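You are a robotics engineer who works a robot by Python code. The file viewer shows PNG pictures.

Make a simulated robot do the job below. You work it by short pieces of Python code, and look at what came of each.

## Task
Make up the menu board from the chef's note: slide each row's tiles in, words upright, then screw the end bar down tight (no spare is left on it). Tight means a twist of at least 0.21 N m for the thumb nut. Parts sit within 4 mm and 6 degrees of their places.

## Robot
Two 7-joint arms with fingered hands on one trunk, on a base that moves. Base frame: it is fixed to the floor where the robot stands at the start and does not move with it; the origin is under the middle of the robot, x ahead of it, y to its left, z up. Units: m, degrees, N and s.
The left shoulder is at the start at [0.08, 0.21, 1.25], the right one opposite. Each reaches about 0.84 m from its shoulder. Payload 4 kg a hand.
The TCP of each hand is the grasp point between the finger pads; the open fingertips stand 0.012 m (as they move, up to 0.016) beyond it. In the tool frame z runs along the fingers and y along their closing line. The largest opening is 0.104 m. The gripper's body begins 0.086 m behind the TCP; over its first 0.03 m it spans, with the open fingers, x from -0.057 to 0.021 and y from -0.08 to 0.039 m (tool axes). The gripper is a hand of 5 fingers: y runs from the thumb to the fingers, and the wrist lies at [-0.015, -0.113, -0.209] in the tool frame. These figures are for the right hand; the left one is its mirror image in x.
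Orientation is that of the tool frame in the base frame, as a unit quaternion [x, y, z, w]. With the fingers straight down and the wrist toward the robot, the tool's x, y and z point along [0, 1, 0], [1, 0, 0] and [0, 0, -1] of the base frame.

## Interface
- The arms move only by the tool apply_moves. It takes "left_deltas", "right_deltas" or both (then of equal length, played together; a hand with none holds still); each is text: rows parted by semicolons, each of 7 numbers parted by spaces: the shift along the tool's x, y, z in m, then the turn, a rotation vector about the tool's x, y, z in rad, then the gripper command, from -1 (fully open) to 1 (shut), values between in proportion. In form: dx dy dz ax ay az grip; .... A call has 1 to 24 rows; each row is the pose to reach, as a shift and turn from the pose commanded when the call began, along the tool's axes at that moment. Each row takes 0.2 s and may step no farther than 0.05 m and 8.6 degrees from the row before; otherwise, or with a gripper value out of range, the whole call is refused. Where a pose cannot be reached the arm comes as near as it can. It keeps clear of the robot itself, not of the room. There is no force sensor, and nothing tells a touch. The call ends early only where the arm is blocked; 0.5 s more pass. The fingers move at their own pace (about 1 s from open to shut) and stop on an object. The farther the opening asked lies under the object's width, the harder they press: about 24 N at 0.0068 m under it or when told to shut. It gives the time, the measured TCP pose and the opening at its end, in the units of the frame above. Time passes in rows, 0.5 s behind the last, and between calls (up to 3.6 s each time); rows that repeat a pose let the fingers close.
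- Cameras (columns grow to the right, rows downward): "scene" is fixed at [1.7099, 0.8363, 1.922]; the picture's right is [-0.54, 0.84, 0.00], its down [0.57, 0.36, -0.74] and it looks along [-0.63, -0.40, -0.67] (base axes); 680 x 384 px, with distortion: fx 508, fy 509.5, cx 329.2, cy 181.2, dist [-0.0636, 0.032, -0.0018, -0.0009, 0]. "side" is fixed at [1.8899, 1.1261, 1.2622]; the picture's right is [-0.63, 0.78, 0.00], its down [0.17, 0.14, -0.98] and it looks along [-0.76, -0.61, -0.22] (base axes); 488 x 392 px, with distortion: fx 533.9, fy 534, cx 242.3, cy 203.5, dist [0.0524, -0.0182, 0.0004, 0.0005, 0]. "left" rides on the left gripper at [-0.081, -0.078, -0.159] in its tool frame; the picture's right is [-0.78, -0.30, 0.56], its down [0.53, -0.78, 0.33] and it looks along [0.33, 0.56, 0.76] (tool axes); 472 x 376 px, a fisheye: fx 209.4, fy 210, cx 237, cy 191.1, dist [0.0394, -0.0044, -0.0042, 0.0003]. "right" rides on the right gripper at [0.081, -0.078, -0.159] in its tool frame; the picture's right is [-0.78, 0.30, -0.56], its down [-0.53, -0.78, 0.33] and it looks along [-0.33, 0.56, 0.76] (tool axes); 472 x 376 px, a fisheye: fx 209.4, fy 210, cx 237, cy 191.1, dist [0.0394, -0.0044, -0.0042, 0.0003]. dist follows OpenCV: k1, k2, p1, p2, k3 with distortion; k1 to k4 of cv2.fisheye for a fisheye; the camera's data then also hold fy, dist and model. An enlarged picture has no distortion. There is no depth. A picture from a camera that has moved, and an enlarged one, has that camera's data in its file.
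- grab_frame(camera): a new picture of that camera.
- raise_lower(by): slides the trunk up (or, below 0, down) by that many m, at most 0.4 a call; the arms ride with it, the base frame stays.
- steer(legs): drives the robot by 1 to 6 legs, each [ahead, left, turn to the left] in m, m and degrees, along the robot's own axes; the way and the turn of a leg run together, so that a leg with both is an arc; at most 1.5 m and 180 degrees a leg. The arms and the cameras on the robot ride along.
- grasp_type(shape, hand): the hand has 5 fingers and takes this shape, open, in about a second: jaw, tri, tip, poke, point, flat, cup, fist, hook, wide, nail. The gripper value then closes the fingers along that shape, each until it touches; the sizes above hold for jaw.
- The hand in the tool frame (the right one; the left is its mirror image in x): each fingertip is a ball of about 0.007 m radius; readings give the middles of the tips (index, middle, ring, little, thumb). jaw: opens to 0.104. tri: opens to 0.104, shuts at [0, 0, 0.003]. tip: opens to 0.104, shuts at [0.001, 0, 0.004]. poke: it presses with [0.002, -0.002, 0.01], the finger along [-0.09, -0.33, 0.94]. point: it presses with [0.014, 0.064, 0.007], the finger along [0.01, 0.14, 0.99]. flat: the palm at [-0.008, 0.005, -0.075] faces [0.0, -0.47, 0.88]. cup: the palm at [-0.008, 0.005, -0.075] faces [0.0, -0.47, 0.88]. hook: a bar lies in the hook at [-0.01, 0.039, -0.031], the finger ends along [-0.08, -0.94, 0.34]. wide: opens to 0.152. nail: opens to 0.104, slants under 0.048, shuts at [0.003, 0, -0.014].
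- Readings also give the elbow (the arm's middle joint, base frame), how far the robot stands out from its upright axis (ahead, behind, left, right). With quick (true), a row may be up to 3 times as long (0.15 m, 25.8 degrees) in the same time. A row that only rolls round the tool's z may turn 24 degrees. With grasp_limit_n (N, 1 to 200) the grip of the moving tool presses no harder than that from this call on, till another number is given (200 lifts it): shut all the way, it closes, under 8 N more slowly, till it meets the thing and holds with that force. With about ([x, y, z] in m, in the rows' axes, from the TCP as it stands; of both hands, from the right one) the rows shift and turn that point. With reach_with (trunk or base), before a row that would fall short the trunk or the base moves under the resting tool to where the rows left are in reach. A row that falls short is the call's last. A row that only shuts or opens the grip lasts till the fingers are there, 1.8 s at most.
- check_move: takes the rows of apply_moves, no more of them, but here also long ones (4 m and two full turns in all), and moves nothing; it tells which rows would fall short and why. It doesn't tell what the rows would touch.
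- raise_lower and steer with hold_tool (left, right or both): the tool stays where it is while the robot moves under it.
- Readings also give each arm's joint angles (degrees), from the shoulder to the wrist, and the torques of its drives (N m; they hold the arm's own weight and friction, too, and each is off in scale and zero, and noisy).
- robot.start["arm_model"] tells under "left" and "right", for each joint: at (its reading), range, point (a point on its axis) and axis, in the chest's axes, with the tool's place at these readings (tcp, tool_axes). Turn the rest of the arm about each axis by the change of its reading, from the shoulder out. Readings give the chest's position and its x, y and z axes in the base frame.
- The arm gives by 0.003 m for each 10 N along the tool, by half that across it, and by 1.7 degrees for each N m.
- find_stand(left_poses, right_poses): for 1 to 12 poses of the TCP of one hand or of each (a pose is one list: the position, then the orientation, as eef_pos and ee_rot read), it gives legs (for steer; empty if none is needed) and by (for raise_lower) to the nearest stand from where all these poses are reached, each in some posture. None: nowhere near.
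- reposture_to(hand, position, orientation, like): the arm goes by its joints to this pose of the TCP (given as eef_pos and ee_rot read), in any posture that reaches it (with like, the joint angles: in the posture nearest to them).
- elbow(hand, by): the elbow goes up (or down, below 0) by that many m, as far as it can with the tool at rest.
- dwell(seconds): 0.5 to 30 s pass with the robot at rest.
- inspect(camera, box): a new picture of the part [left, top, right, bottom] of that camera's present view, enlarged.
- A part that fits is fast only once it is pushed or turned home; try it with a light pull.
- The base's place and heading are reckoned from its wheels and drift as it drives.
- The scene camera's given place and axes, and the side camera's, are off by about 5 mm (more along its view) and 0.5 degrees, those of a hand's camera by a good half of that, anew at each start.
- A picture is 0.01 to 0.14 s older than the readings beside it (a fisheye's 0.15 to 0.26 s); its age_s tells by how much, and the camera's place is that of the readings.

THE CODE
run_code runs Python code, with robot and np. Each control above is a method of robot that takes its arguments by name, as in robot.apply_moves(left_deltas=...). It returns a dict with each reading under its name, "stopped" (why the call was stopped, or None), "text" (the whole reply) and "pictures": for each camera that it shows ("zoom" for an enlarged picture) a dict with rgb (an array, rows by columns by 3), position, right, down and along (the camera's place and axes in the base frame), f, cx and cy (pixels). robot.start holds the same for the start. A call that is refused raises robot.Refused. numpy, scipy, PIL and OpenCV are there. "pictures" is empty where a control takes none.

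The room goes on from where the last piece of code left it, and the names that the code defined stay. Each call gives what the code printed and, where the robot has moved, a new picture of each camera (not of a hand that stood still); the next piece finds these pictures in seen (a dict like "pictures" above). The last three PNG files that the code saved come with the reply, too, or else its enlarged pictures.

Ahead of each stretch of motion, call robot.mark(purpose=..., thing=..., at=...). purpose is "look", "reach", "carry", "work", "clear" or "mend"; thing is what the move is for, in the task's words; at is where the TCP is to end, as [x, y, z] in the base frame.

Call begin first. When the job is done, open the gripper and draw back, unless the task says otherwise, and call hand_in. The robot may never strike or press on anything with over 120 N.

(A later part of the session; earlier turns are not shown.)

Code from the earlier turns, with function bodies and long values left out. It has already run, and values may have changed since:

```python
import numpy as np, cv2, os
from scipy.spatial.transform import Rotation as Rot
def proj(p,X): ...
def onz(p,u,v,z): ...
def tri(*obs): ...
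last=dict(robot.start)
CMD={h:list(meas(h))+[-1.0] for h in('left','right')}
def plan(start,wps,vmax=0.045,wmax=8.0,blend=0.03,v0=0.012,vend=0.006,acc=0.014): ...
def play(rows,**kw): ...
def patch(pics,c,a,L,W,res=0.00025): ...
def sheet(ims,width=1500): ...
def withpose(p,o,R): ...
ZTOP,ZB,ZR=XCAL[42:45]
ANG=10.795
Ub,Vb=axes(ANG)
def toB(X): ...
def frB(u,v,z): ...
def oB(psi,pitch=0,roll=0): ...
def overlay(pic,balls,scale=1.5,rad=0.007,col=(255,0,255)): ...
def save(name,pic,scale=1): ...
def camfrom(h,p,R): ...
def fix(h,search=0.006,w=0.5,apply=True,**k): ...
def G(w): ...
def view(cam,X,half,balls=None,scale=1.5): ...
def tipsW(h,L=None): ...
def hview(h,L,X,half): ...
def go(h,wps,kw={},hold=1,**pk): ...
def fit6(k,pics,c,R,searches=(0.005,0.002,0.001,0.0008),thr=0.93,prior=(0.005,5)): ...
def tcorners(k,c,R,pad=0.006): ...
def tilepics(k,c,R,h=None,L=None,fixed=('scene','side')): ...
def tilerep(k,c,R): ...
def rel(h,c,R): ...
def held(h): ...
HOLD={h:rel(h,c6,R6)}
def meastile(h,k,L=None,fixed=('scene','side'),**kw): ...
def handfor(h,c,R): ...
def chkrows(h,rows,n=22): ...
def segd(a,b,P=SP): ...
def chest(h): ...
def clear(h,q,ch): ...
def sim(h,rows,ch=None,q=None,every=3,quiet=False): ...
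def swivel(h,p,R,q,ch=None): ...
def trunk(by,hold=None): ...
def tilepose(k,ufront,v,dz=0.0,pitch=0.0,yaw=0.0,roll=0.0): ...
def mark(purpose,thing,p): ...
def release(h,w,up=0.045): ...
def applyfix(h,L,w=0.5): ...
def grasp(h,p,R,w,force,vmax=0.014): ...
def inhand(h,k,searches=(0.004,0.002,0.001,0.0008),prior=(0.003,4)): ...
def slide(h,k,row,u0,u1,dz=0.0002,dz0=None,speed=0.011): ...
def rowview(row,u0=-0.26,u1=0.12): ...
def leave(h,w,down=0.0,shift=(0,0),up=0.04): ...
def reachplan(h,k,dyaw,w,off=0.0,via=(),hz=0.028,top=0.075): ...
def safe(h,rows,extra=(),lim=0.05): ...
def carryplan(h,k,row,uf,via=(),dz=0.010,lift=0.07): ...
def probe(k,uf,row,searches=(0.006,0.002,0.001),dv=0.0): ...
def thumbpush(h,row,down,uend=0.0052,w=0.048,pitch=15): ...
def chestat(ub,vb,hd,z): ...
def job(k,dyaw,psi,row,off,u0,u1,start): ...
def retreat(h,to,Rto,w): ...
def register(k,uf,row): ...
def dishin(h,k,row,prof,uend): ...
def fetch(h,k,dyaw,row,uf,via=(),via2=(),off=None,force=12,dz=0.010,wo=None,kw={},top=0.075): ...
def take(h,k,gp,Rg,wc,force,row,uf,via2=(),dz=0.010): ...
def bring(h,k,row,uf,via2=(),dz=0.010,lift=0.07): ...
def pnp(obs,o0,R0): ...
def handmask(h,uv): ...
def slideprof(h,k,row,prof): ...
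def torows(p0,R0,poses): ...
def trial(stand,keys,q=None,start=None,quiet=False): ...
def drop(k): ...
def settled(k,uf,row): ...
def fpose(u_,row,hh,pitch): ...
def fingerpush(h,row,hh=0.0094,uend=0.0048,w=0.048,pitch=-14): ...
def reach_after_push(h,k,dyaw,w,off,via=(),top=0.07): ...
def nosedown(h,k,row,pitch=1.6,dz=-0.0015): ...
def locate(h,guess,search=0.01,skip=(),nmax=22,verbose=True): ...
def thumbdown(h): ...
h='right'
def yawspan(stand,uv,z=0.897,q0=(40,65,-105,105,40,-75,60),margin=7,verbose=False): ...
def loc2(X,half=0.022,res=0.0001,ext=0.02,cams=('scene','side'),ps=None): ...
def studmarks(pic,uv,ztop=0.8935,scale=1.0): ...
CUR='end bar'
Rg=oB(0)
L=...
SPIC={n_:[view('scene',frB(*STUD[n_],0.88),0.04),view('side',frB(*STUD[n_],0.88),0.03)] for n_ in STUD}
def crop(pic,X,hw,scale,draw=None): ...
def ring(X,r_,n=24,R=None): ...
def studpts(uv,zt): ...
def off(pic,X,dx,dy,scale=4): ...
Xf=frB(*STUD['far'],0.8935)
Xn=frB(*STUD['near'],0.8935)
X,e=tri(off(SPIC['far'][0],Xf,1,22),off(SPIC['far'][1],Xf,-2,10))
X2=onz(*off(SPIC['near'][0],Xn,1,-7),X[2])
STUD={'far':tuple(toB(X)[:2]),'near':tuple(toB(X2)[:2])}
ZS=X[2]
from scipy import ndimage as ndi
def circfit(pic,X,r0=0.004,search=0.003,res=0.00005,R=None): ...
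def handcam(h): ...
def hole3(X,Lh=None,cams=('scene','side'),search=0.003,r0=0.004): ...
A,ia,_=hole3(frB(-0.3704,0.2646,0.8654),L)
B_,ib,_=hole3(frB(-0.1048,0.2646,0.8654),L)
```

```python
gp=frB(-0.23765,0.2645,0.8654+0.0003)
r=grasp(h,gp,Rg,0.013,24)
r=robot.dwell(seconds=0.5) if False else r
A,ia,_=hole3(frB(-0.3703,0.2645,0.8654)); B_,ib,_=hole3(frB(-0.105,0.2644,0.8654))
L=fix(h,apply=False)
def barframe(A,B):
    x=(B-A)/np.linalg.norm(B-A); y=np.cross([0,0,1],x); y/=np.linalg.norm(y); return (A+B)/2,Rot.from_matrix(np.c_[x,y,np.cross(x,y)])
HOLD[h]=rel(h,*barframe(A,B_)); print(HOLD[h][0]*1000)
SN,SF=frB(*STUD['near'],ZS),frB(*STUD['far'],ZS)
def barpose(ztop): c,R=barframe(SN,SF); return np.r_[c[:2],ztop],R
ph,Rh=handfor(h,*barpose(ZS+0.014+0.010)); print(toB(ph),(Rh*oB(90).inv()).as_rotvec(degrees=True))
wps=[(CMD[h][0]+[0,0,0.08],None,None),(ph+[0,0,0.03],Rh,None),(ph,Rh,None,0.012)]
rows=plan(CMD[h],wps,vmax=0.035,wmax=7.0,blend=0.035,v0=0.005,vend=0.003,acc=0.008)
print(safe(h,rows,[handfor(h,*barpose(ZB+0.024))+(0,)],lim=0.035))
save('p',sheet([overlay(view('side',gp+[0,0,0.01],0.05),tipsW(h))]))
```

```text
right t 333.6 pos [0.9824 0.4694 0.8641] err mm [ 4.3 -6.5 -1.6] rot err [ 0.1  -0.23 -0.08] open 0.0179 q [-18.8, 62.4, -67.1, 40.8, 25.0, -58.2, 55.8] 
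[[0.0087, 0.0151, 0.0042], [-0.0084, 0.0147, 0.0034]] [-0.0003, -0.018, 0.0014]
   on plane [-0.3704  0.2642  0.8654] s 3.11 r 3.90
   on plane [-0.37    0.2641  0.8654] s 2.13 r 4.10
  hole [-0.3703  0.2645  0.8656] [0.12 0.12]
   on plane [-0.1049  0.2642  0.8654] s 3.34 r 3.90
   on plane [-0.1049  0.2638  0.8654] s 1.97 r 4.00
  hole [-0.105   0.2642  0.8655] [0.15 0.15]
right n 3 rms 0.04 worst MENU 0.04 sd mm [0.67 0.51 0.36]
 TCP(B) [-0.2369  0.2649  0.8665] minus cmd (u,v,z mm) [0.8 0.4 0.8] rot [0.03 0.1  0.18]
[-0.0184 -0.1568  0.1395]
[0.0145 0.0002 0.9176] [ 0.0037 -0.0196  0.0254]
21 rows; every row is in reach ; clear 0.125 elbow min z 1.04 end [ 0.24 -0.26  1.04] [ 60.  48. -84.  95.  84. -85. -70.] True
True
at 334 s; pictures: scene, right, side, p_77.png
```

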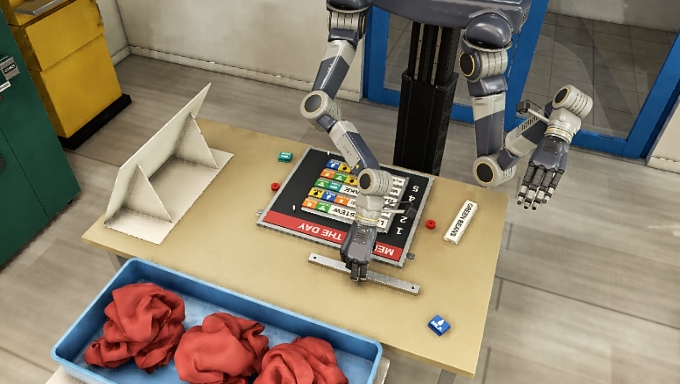

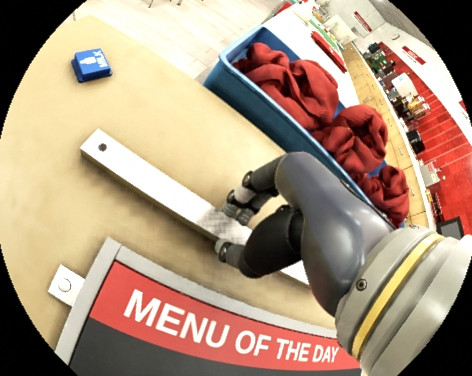

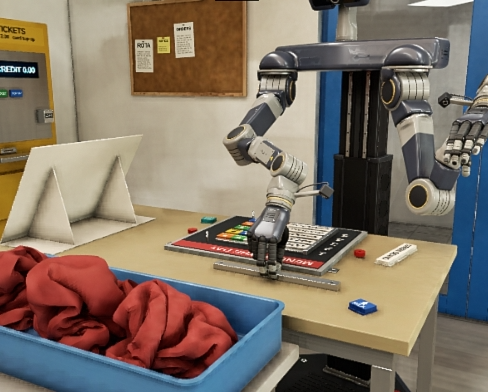

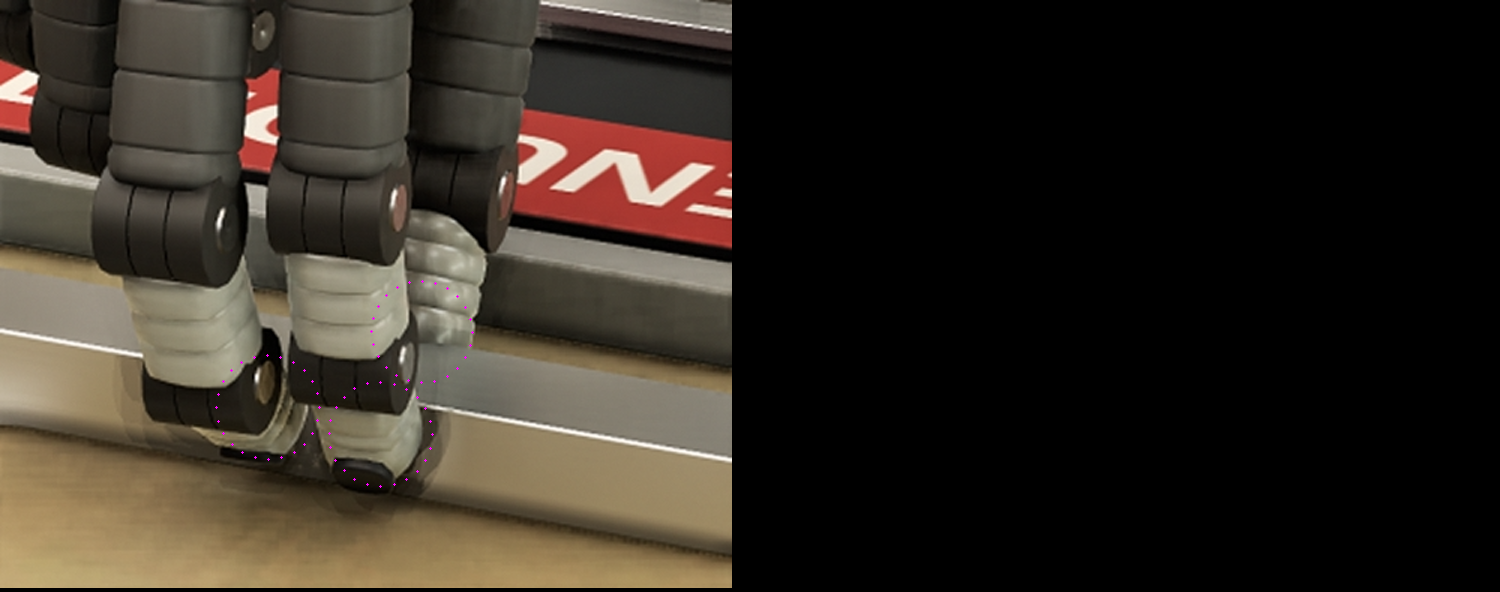

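```python
mark('carry',CUR,ph)
r=go(h,[(CMD[h][0]+[0,0,0.04],None,None)],hold=0,vmax=0.02,v0=0.004,vend=0.01,acc=0.006)
print(r['right_fingertips'])
def holes(): c,R=held(h); x=R.apply([0.13268,0,0]); return c-x,c+x
A0,B0=holes(); print(toB(A0),toB(B0))
A,ia,_=hole3(A0,search=0.006); B_,ib,_=hole3(B0,search=0.006)
save('p',sheet(ia+ib+[overlay(view('side',CMD[h][0],0.06),tipsW(h))]))
```

```text
right t 334.9 pos [0.9813 0.4694 0.9045] err mm [ 3.2 -6.5 -1.2] rot err [ 0.1  -0.23 -0.24] open 0.0182 q [-16.6, 65.6, -67.6, 46.1, 27.6, -63.9, 55.2] 
[[0.0087, 0.0151, 0.0042], [-0.009, 0.0155, 0.0042], [-0.0255, -0.0039, -0.0648], [-0.0372, -0.0046, -0.0703], [0.0001, -0.0182, 0.0032]]
[-0.3703  0.2645  0.9056] [-0.105   0.2642  0.9055]
   on plane [-0.3702  0.2617  0.9056] s 3.40 r 3.90
   on plane [-0.3704  0.2618  0.9056] s 2.16 r 4.10
  hole [-0.3703  0.2616  0.9055] [0.05 0.05]
   on plane [-0.1046  0.2658  0.9055] s 3.47 r 3.90
   on plane [-0.1039  0.2636  0.9055] s 1.92 r 4.10
  hole [-0.1051  0.2663  0.9064] [0.3 0.3]
at 335 s; pictures: scene, right, side, p_78.png
```

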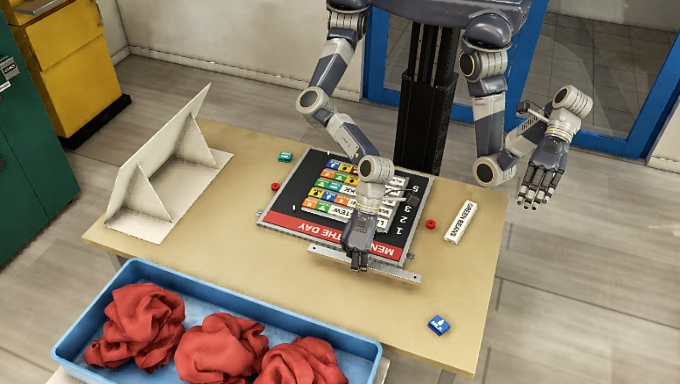

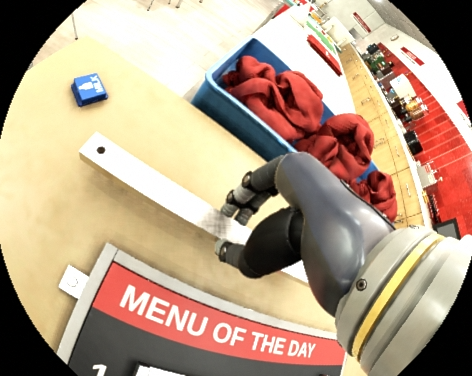

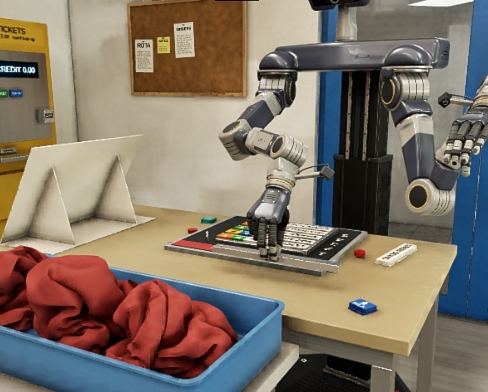

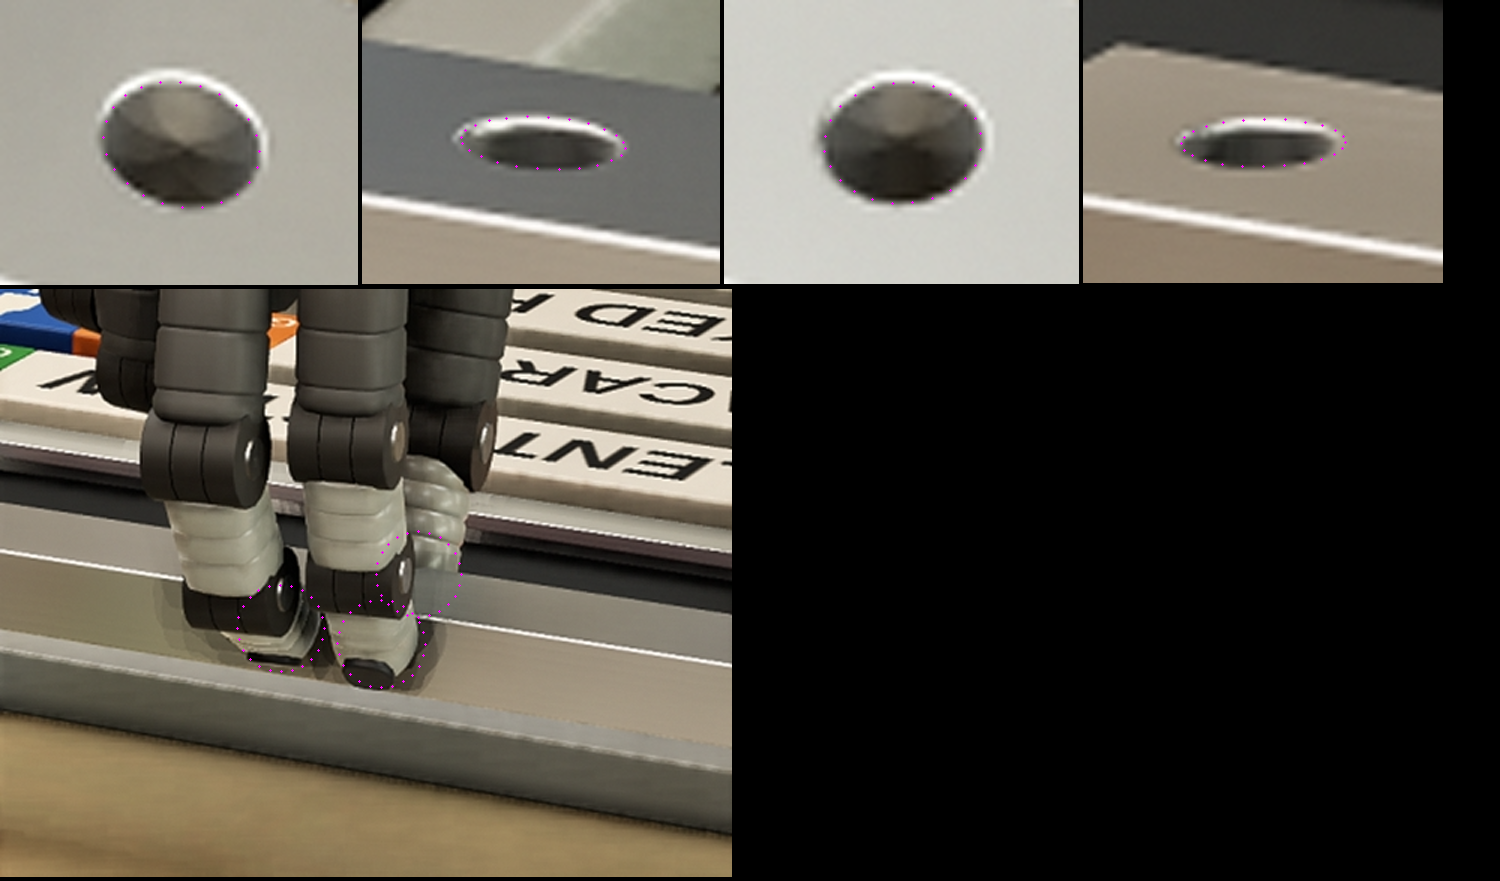

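```python
HOLD[h]=rel(h,*barframe(A,B_))
ph,Rh=handfor(h,*barpose(ZS+0.014+0.010))
wps=[(CMD[h][0]+[0,0,0.042],None,None),(ph+[0,0,0.03],Rh,None),(ph,Rh,None,0.012)]
rows=plan(CMD[h],wps,vmax=0.035,wmax=7.0,blend=0.035,v0=0.01,vend=0.003,acc=0.008)
if safe(h,rows,[handfor(h,*barpose(ZB+0.024))+(0,)],lim=0.035):
    r=play({h:rows+[rows[-1]]*3}); L=fix(h,apply=False); print(r['right_fingertips'])
    A0,B0=holes(); print(toB(A0),toB(B0))
    Lh=L or handcam(h)
    A,ia,oa=hole3(A0,Lh,search=0.006); B_,ib,ob=hole3(B0,search=0.006)
    save('p',sheet(ia+ib)); save('q',sheet([view('side',SN+[0,0,0.01],0.04)['rgb'],view('side',SF+[0,0,0.01],0.04)['rgb'],hview(h,Lh,SN+[0,0,0.01],30)['rgb']]))
```

```text
19 rows; every row is in reach ; clear 0.123 elbow min z 1.05 end [ 0.24 -0.26  1.05] [ 61.  50. -86.  96.  85. -84. -69.] True
right t 340.0 pos [0.7684 0.1736 0.9166] err mm [ 2.7 -5.5 -0.6] rot err [ 0.13  0.06 -0.57] open 0.0181 q [60.2, 52.4, -83.5, 98.3, 87.0, -84.9, -65.4] 
right n 14 rms 0.12 worst HAKE_f 0.21 sd mm [0.3  0.24 0.45]
 TCP(B) [0.0163 0.0003 0.9187] minus cmd (u,v,z mm) [2.2 0.  1.5] rot [ 0.    0.01 -0.13]
[[0.0077, 0.015, 0.0037], [-0.009, 0.0155, 0.0042], [-0.0255, -0.0039, -0.0648], [-0.0372, -0.0046, -0.0703], [0.0003, -0.0183, 0.0024]]
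[ 0.0146 -0.1324  0.9175] [0.0147 0.1329 0.9175]
   on plane [ 0.0134 -0.1288  0.9175] s 2.71 r 3.90
   on plane [ 0.0123 -0.1263  0.9175] s 0.84 r 3.90
   on plane [ 0.0166 -0.1318  0.9175] s 4.06 r 3.90
  hole [ 0.0152 -0.1323  0.9153] [0.81 0.68 0.39]
   on plane [0.0177 0.1341 0.9175] s 3.11 r 3.90
   on plane [0.0175 0.1339 0.9175] s 1.75 r 4.00
  hole [0.0176 0.134  0.9175] [0.16 0.16]
at 340 s; pictures: scene, right, side, p_79.png, q_80.png
```

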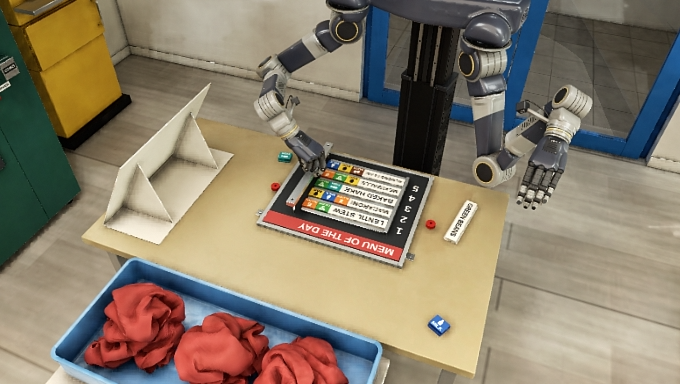

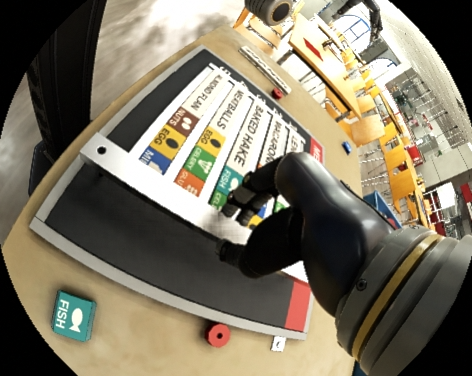

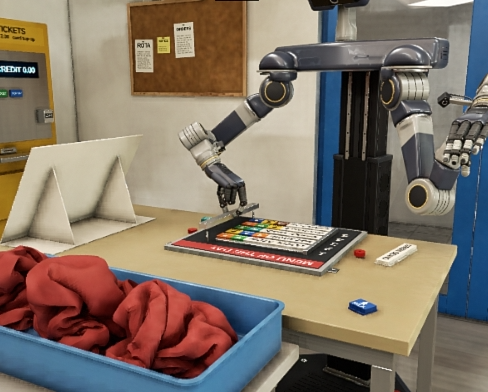

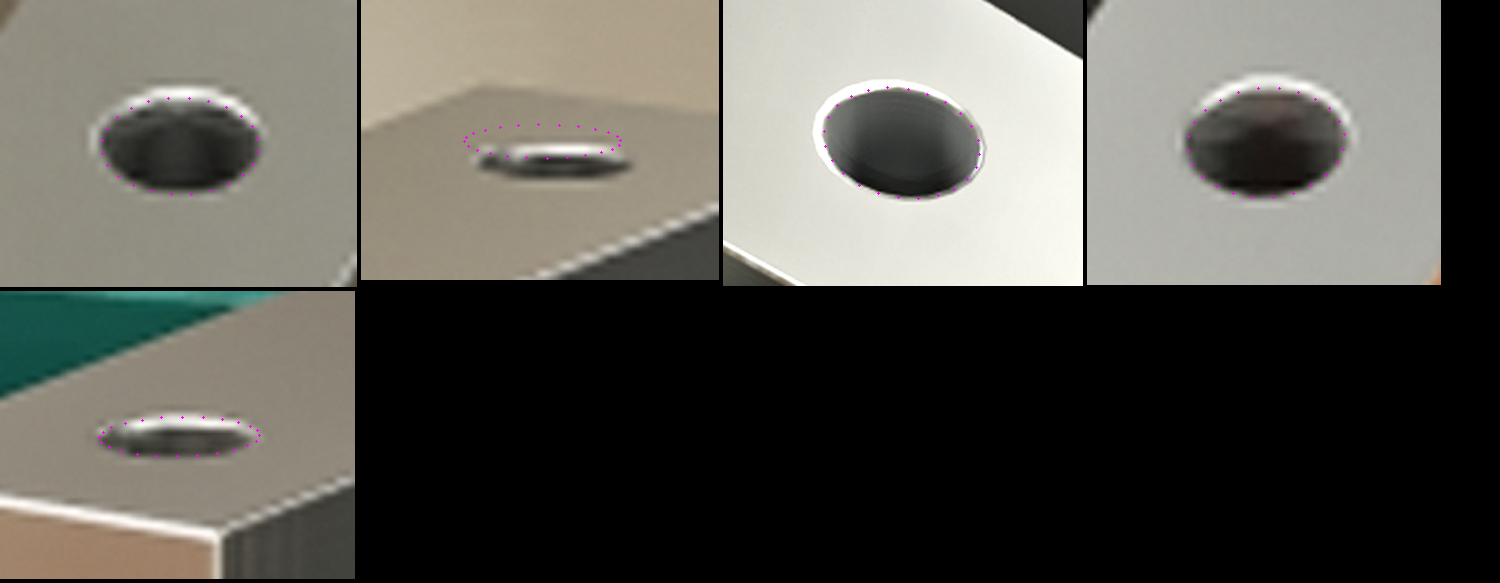

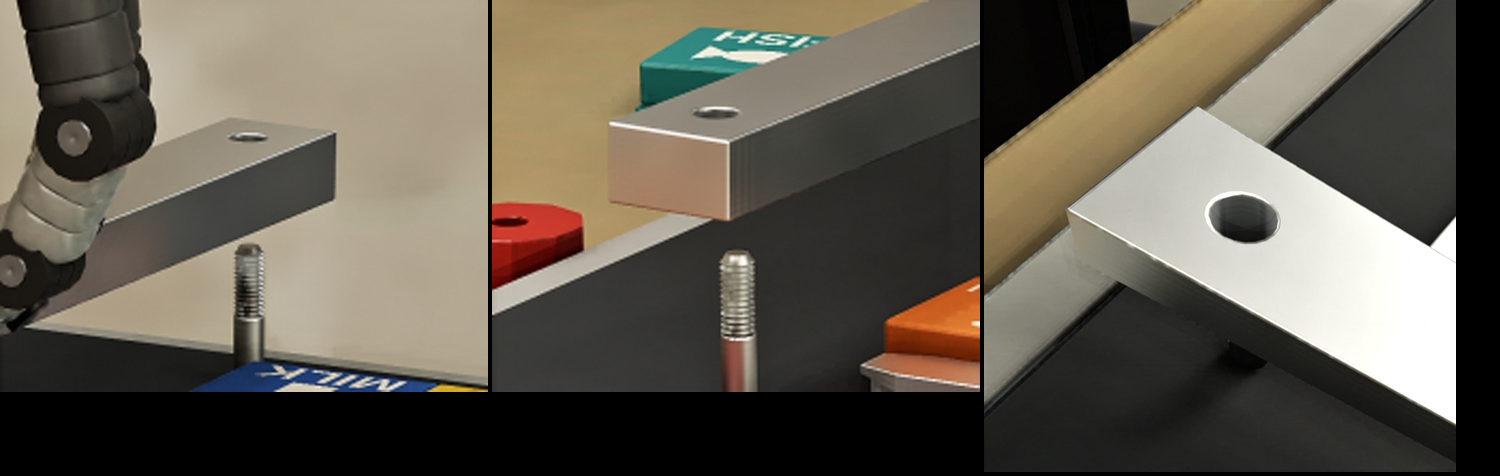

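```python
A,ia,oa=hole3(frB(0.0152,-0.1315,0.9155),Lh,search=0.002)
print(np.linalg.norm(A-B_))
def barpts(c,R):
    out=[]
    for sx in(-1,1):
        for sy in(-1,1):
            for z_ in np.linspace(0,-0.014,8): out.append(c+R.apply([sx*0.1477,sy*0.012,z_]))
            for x_ in np.linspace(0,0.04,12): out+= [c+R.apply([sx*(0.1477-x_),sy*0.012,z_]) for z_ in(0,-0.014)]
        for y_ in np.linspace(-0.012,0.012,10): out+=[c+R.apply([sx*0.1477,y_,z_]) for z_ in(0,-0.014)]
    return np.array(out)
cb,Rb=barframe(A,B_); pf=view('side',B_+[0,0,-0.005],0.025); pn=hview(h,Lh,A+[0,0,-0.005],24)
ims=[crop(pf,B_+Vb*0.012-[0,0,0.007],(130,100),2.8,barpts(cb,Rb*Rot.from_euler('x',a_,degrees=True))) for a_ in(0,-1.5)]
ims+=[crop(pn,A-[0,0,0.005],(230,200),1.58,barpts(cb,Rb*Rot.from_euler('x',a_,degrees=True))) for a_ in(0,-1.5)]
save('p',sheet(ims)); save('q',sheet(ia))
```

```text
on plane [ 0.0144 -0.1311  0.9155] s 2.69 r 3.90
   on plane [ 0.0136 -0.1304  0.9155] s 1.54 r 3.90
   on plane [ 0.0157 -0.1325  0.9155] s 4.08 r 3.90
  hole [ 0.015  -0.1327  0.9146] [0.32 0.36 0.2 ]
0.26679713530789345
at 340 s; pictures: p_81.png, q_82.png
```

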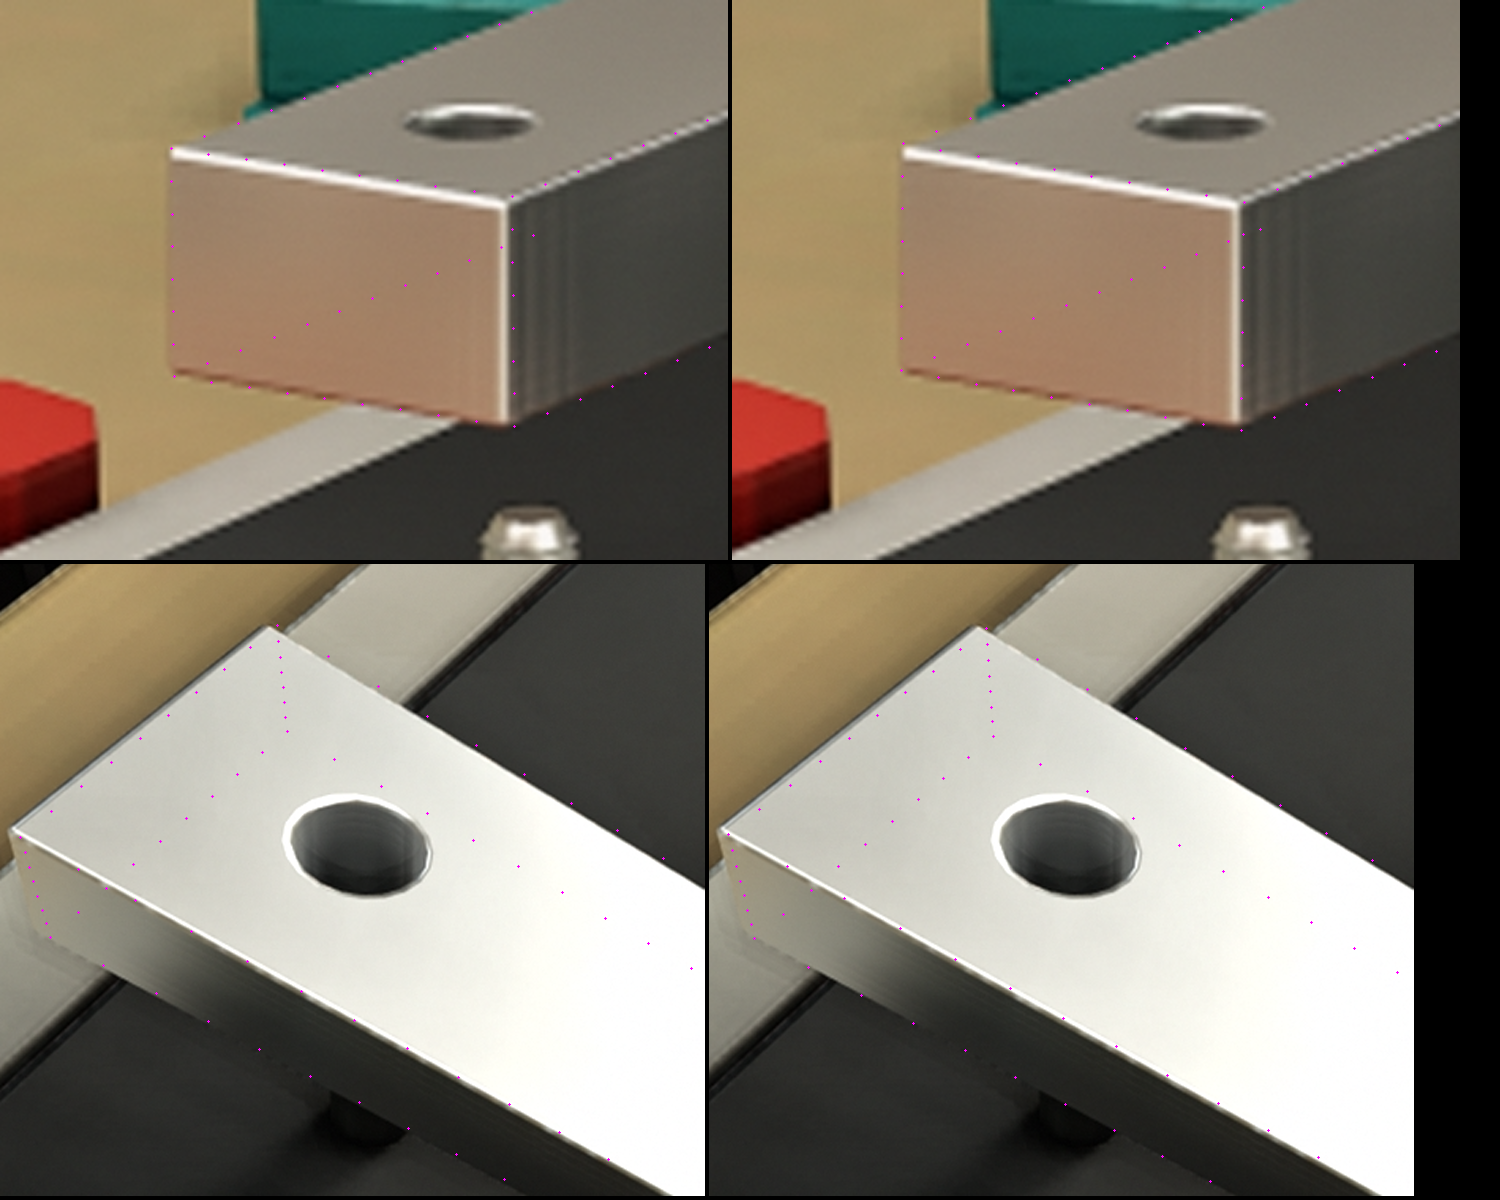

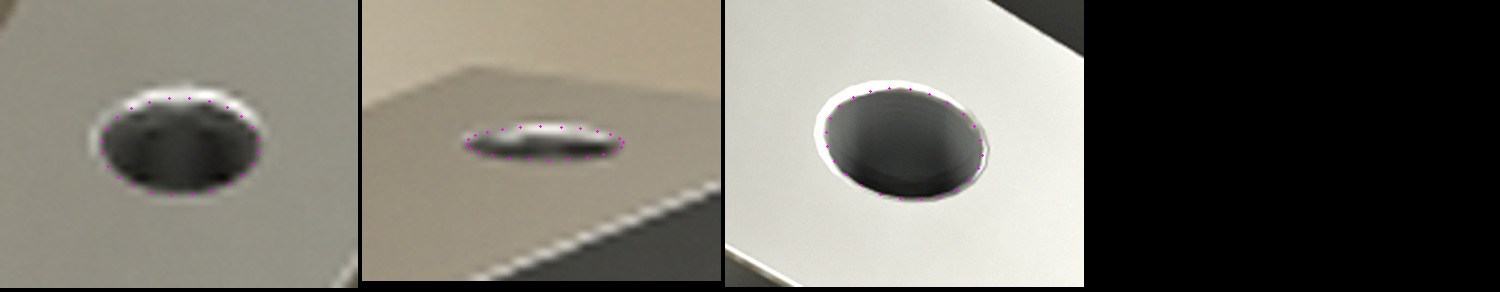

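```python
cb,Rb=barframe(A,B_+Ub*0.0002); HOLD[h]=rel(h,cb,Rb*Rot.from_euler('x',-0.5,degrees=True))
p1,R1_=handfor(h,*barpose(ZS+0.014+0.002))
r=go(h,[(p1,R1_,None)],hold=2,vmax=0.006,v0=0.003,vend=0.002,acc=0.003)
L=fix(h,apply=False); Lh=L or handcam(h)
A0,B0=holes(); A,ia,oa=hole3(A0,Lh,search=0.004); B_,ib,ob=hole3(B0,search=0.004); print(np.linalg.norm(A-B_))
print('near err',(toB(A)[:2]-STUD['near'])*1000,'far err',(toB(B_)[:2]-STUD['far'])*1000)
save('p',sheet(ia+ib)); save('q',sheet([view('side',SN+[0,0,0.005],0.03)['rgb'],view('side',SF+[0,0,0.005],0.03)['rgb']]))
```

```text
right t 341.0 pos [0.7674 0.1751 0.9093] err mm [ 2.5 -5.6 -1.4] rot err [ 0.17 -0.26 -0.69] open 0.0181 q [60.2, 51.5, -84.1, 97.5, 86.7, -84.6, -66.6] 
right n 14 rms 0.13 worst NUTS 0.21 sd mm [0.3  0.25 0.44]
 TCP(B) [0.0128 0.0001 0.9111] minus cmd (u,v,z mm) [0.4 0.3 0.5] rot [ 0.33 -0.04 -0.25]
   on plane [ 0.0124 -0.1312  0.9095] s 2.61 r 3.90
   on plane [ 0.0106 -0.1285  0.9095] s 1.53 r 3.90
   on plane [ 0.0136 -0.1324  0.9095] s 4.05 r 3.90
  hole [ 0.0129 -0.1328  0.9082] [0.15 0.17 0.06]
   on plane [0.0142 0.1329 0.9095] s 3.02 r 3.90
   on plane [0.0146 0.1316 0.9095] s 1.69 r 4.00
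  hole [0.0139 0.1331 0.9099] [0.19 0.19]
0.26597722234086624
near err [-1.6685 -0.4059] far err [-0.8597  0.2286]
at 341 s; pictures: scene, right, side, p_83.png, q_84.png
```

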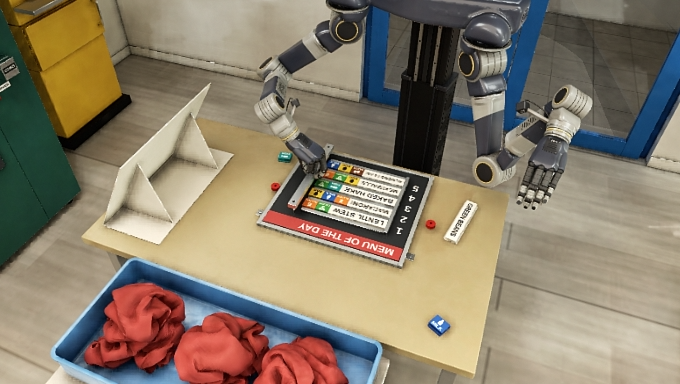

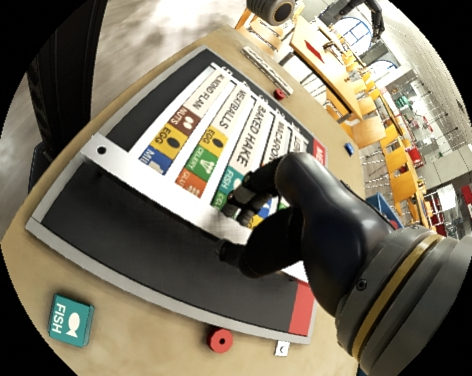

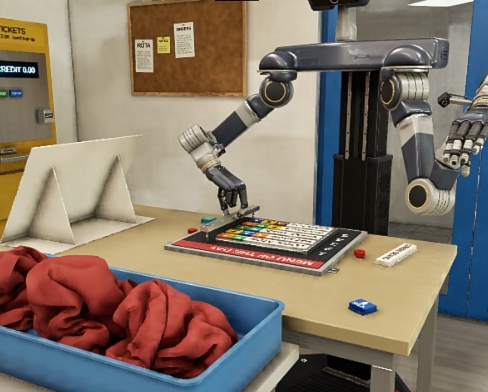

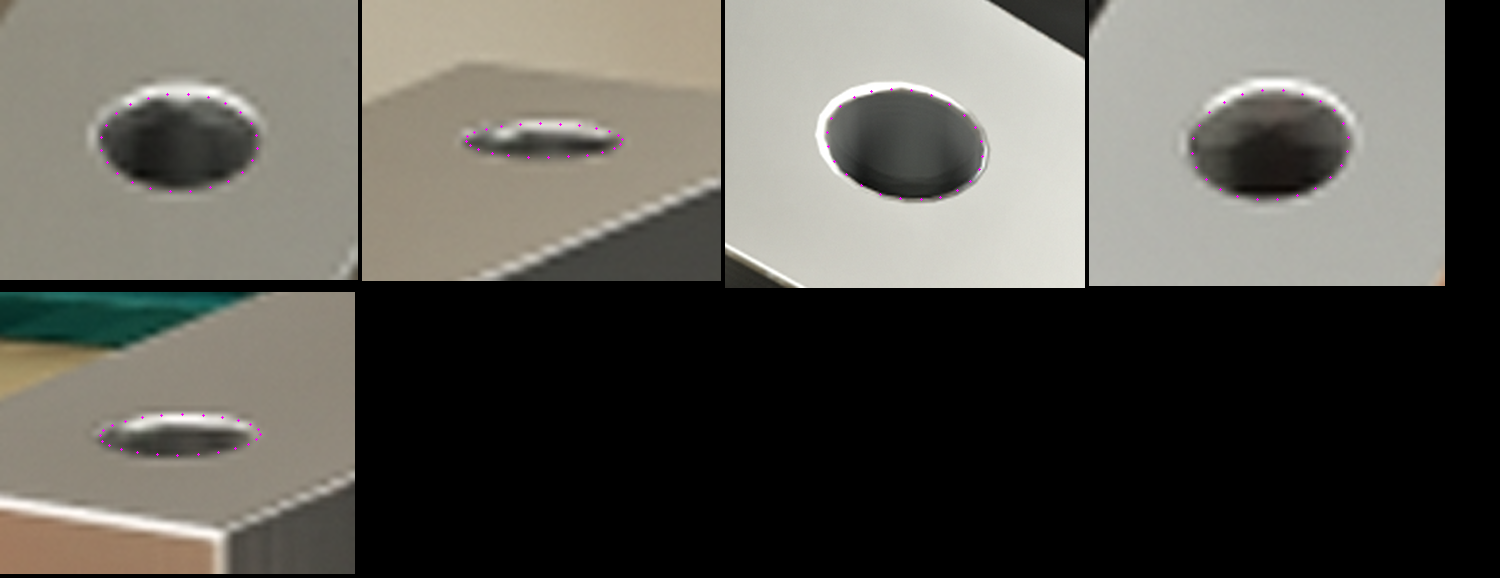

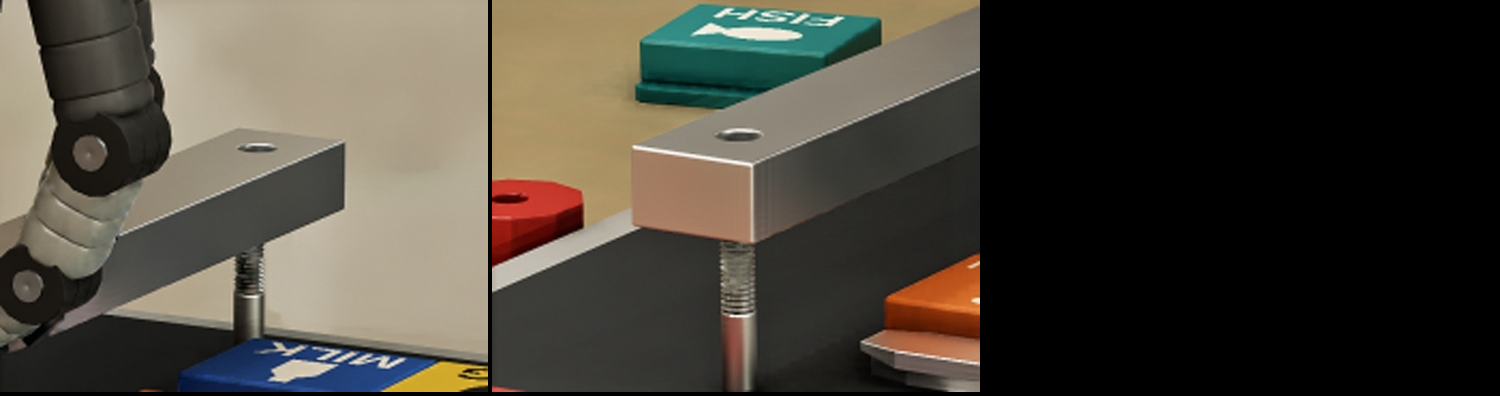

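```python
cb,Rb=barframe(A,B_); Hn=rel(h,cb,Rb*Rot.from_euler('x',-0.3,degrees=True)); HOLD[h]=Hn
p1,R1_=handfor(h,*barpose(ZS+0.014+0.0015)); p2,R2_=handfor(h,*barpose(ZS+0.014-0.007))
mark('work','put the end bar over the studs',handfor(h,*barpose(ZB+0.0245))[0])
rows=[(p1,R1_,CMD[h][2])]; rows+=plan(rows[0],[(p2,R2_,None)],vmax=0.003,v0=0.001,vend=0.003,acc=0.001)
r=play({h:rows}); L=fix(h,apply=False); Lh=L or handcam(h)
A0,B0=holes(); A,ia,oa=hole3(A0,Lh,search=0.004); B_,ib,ob=hole3(B0,search=0.004); print(toB(A0),np.linalg.norm(A-B_))
save('p',sheet(ia+ib)); save('q',sheet([view('side',SN,0.03)['rgb'],view('side',SF,0.03)['rgb'],overlay(view('side',CMD[h][0]-[0,0,0.01],0.04),tipsW(h),1.0)]))
```

```text
right t 342.5 pos [0.7675 0.1745 0.9006] err mm [ 2.2 -5.  -1.5] rot err [ 0.37 -0.27 -0.41] open 0.0175 q [60.4, 50.6, -84.6, 96.0, 86.6, -84.5, -68.5] 
right n 14 rms 0.12 worst HAKE_f 0.2 sd mm [0.29 0.26 0.43]
 TCP(B) [0.0148 0.0003 0.9035] minus cmd (u,v,z mm) [1.2 0.4 1.4] rot [0.45 0.14 0.  ]
   on plane [ 0.0183 -0.1367  0.9005] s 0.95 r 3.90
   on plane [ 0.0161 -0.1321  0.9005] s 0.81 r 3.90
   on plane [ 0.0127 -0.135   0.9005] s 4.06 r 4.10
  hole [ 0.0159 -0.1335  0.9022] [1.48 2.1  2.09]
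   on plane [0.012  0.1372 0.9005] s 2.35 r 4.10
   on plane [0.0128 0.131  0.9005] s 0.47 r 4.00
  hole [0.0101 0.1379 0.9022] [1.38 1.38]
[ 0.0146 -0.1324  0.9005] 0.2714779805881213
at 342 s; pictures: scene, right, side, p_85.png, q_86.png
```

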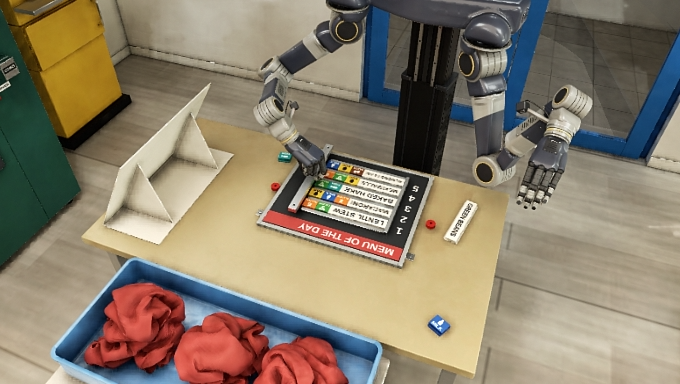

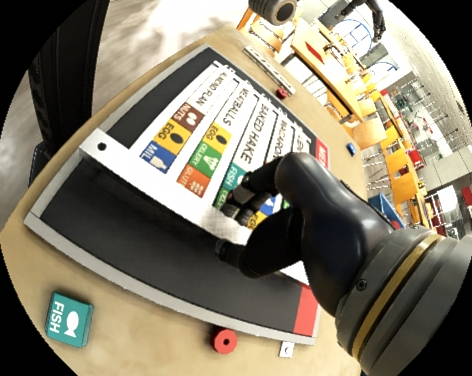

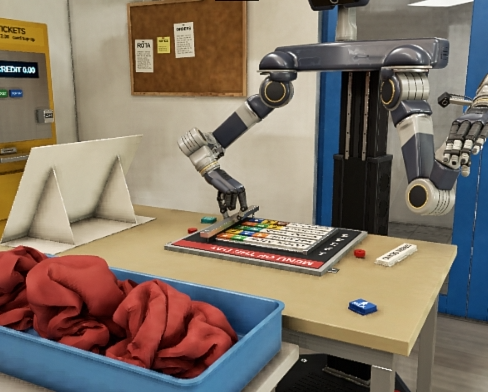

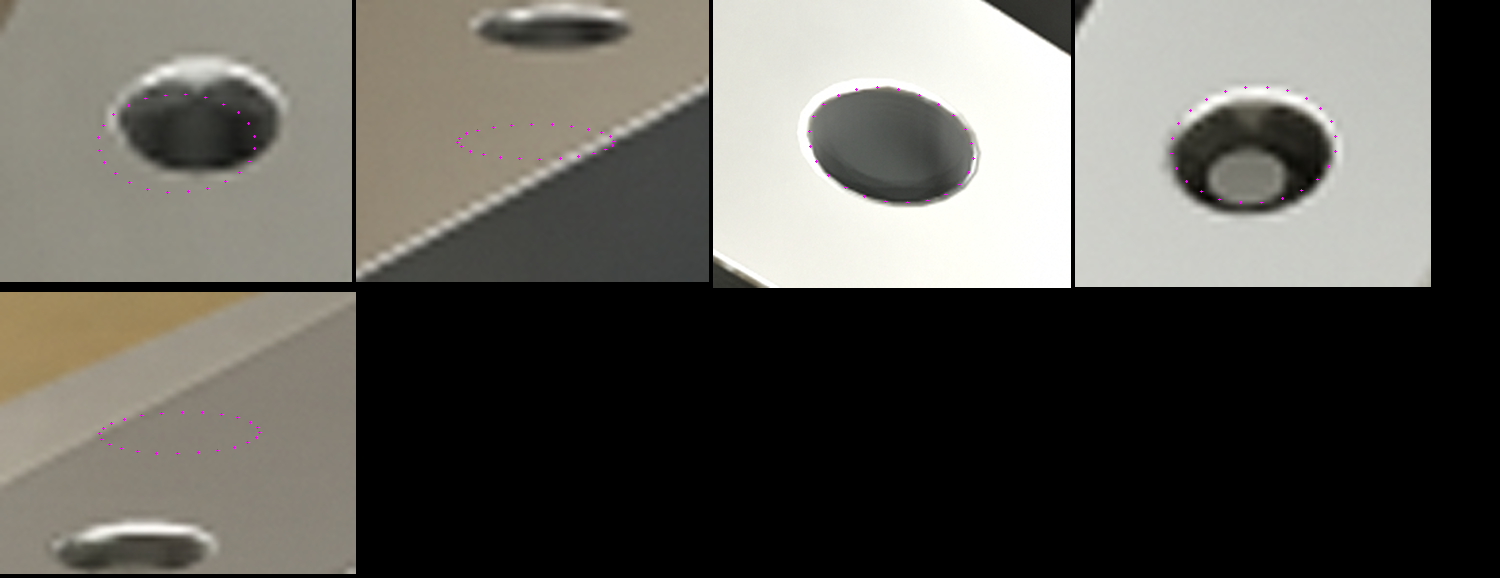

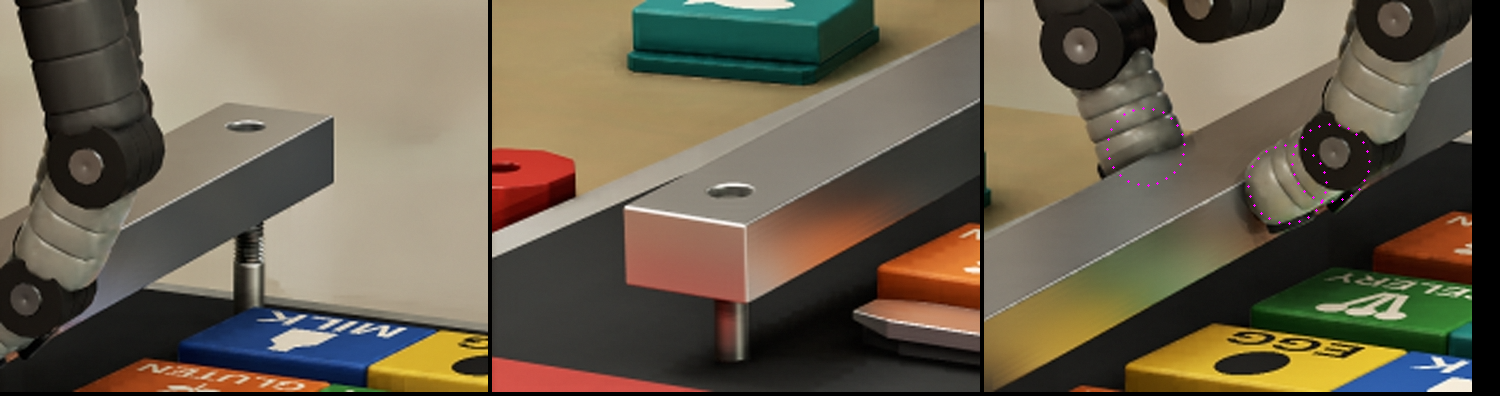

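```python
A,ia,oa=hole3(frB(0.0155,-0.132,0.9068),Lh,search=0.003); B_,ib,ob=hole3(frB(0.0146,0.133,0.8945),search=0.003); print(np.linalg.norm(A-B_))
cb,Rb=barframe(A,B_); bot=A+Rb.apply([0,0,-0.014]); print('near hole bottom',toB(bot),'stud',STUD['near'],ZS)
pf=view('side',B_+[0,0,-0.005],0.025); pn=hview(h,Lh,A+[0,0,-0.005],24); ps_=view('side',A+[0,0,-0.01],0.025)
P=np.vstack([barpts(cb,Rb),studpts(STUD['near'],ZS),studpts(STUD['far'],ZS)])
ims=[crop(pf,B_+Vb*0.012-[0,0,0.007],(130,110),2.8,P),crop(ps_,A-[0,0,0.012],(130,110),2.8,P),crop(pn,A-[0,0,0.005],(230,200),1.58,P)]
save('p',sheet(ims)); save('q',sheet(ia+ib)); print(last['right_joint torques'],last['right_fingertips'])
```

```text
on plane [ 0.0149 -0.1313  0.9068] s 2.76 r 3.90
   on plane [ 0.0138 -0.1297  0.9068] s 1.79 r 3.90
   on plane [ 0.016  -0.1327  0.9068] s 4.06 r 4.00
  hole [ 0.0155 -0.1329  0.9058] [0.28 0.19 0.13]
   on plane [0.0145 0.1327 0.8945] s 3.55 r 4.00
   on plane [0.0143 0.1332 0.8945] s 1.81 r 3.90
  hole [0.0146 0.1326 0.8943] [0.06 0.06]
0.26575600057199406
near hole bottom [ 0.0155 -0.1335  0.8918] stud (np.float64(0.014590792336069497), np.float64(-0.13243072958909885)) 0.8934620216395278
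[-0.33, 8.37, 4.49, 4.28, 1.08, 0.46, 0.09] [[0.0095, 0.0152, 0.0042], [-0.008, 0.0159, 0.0039], [-0.0255, -0.0039, -0.0648], [-0.0372, -0.0046, -0.0703], [0.0003, -0.0183, 0.0024]]
at 342 s; pictures: p_87.png, q_88.png
```

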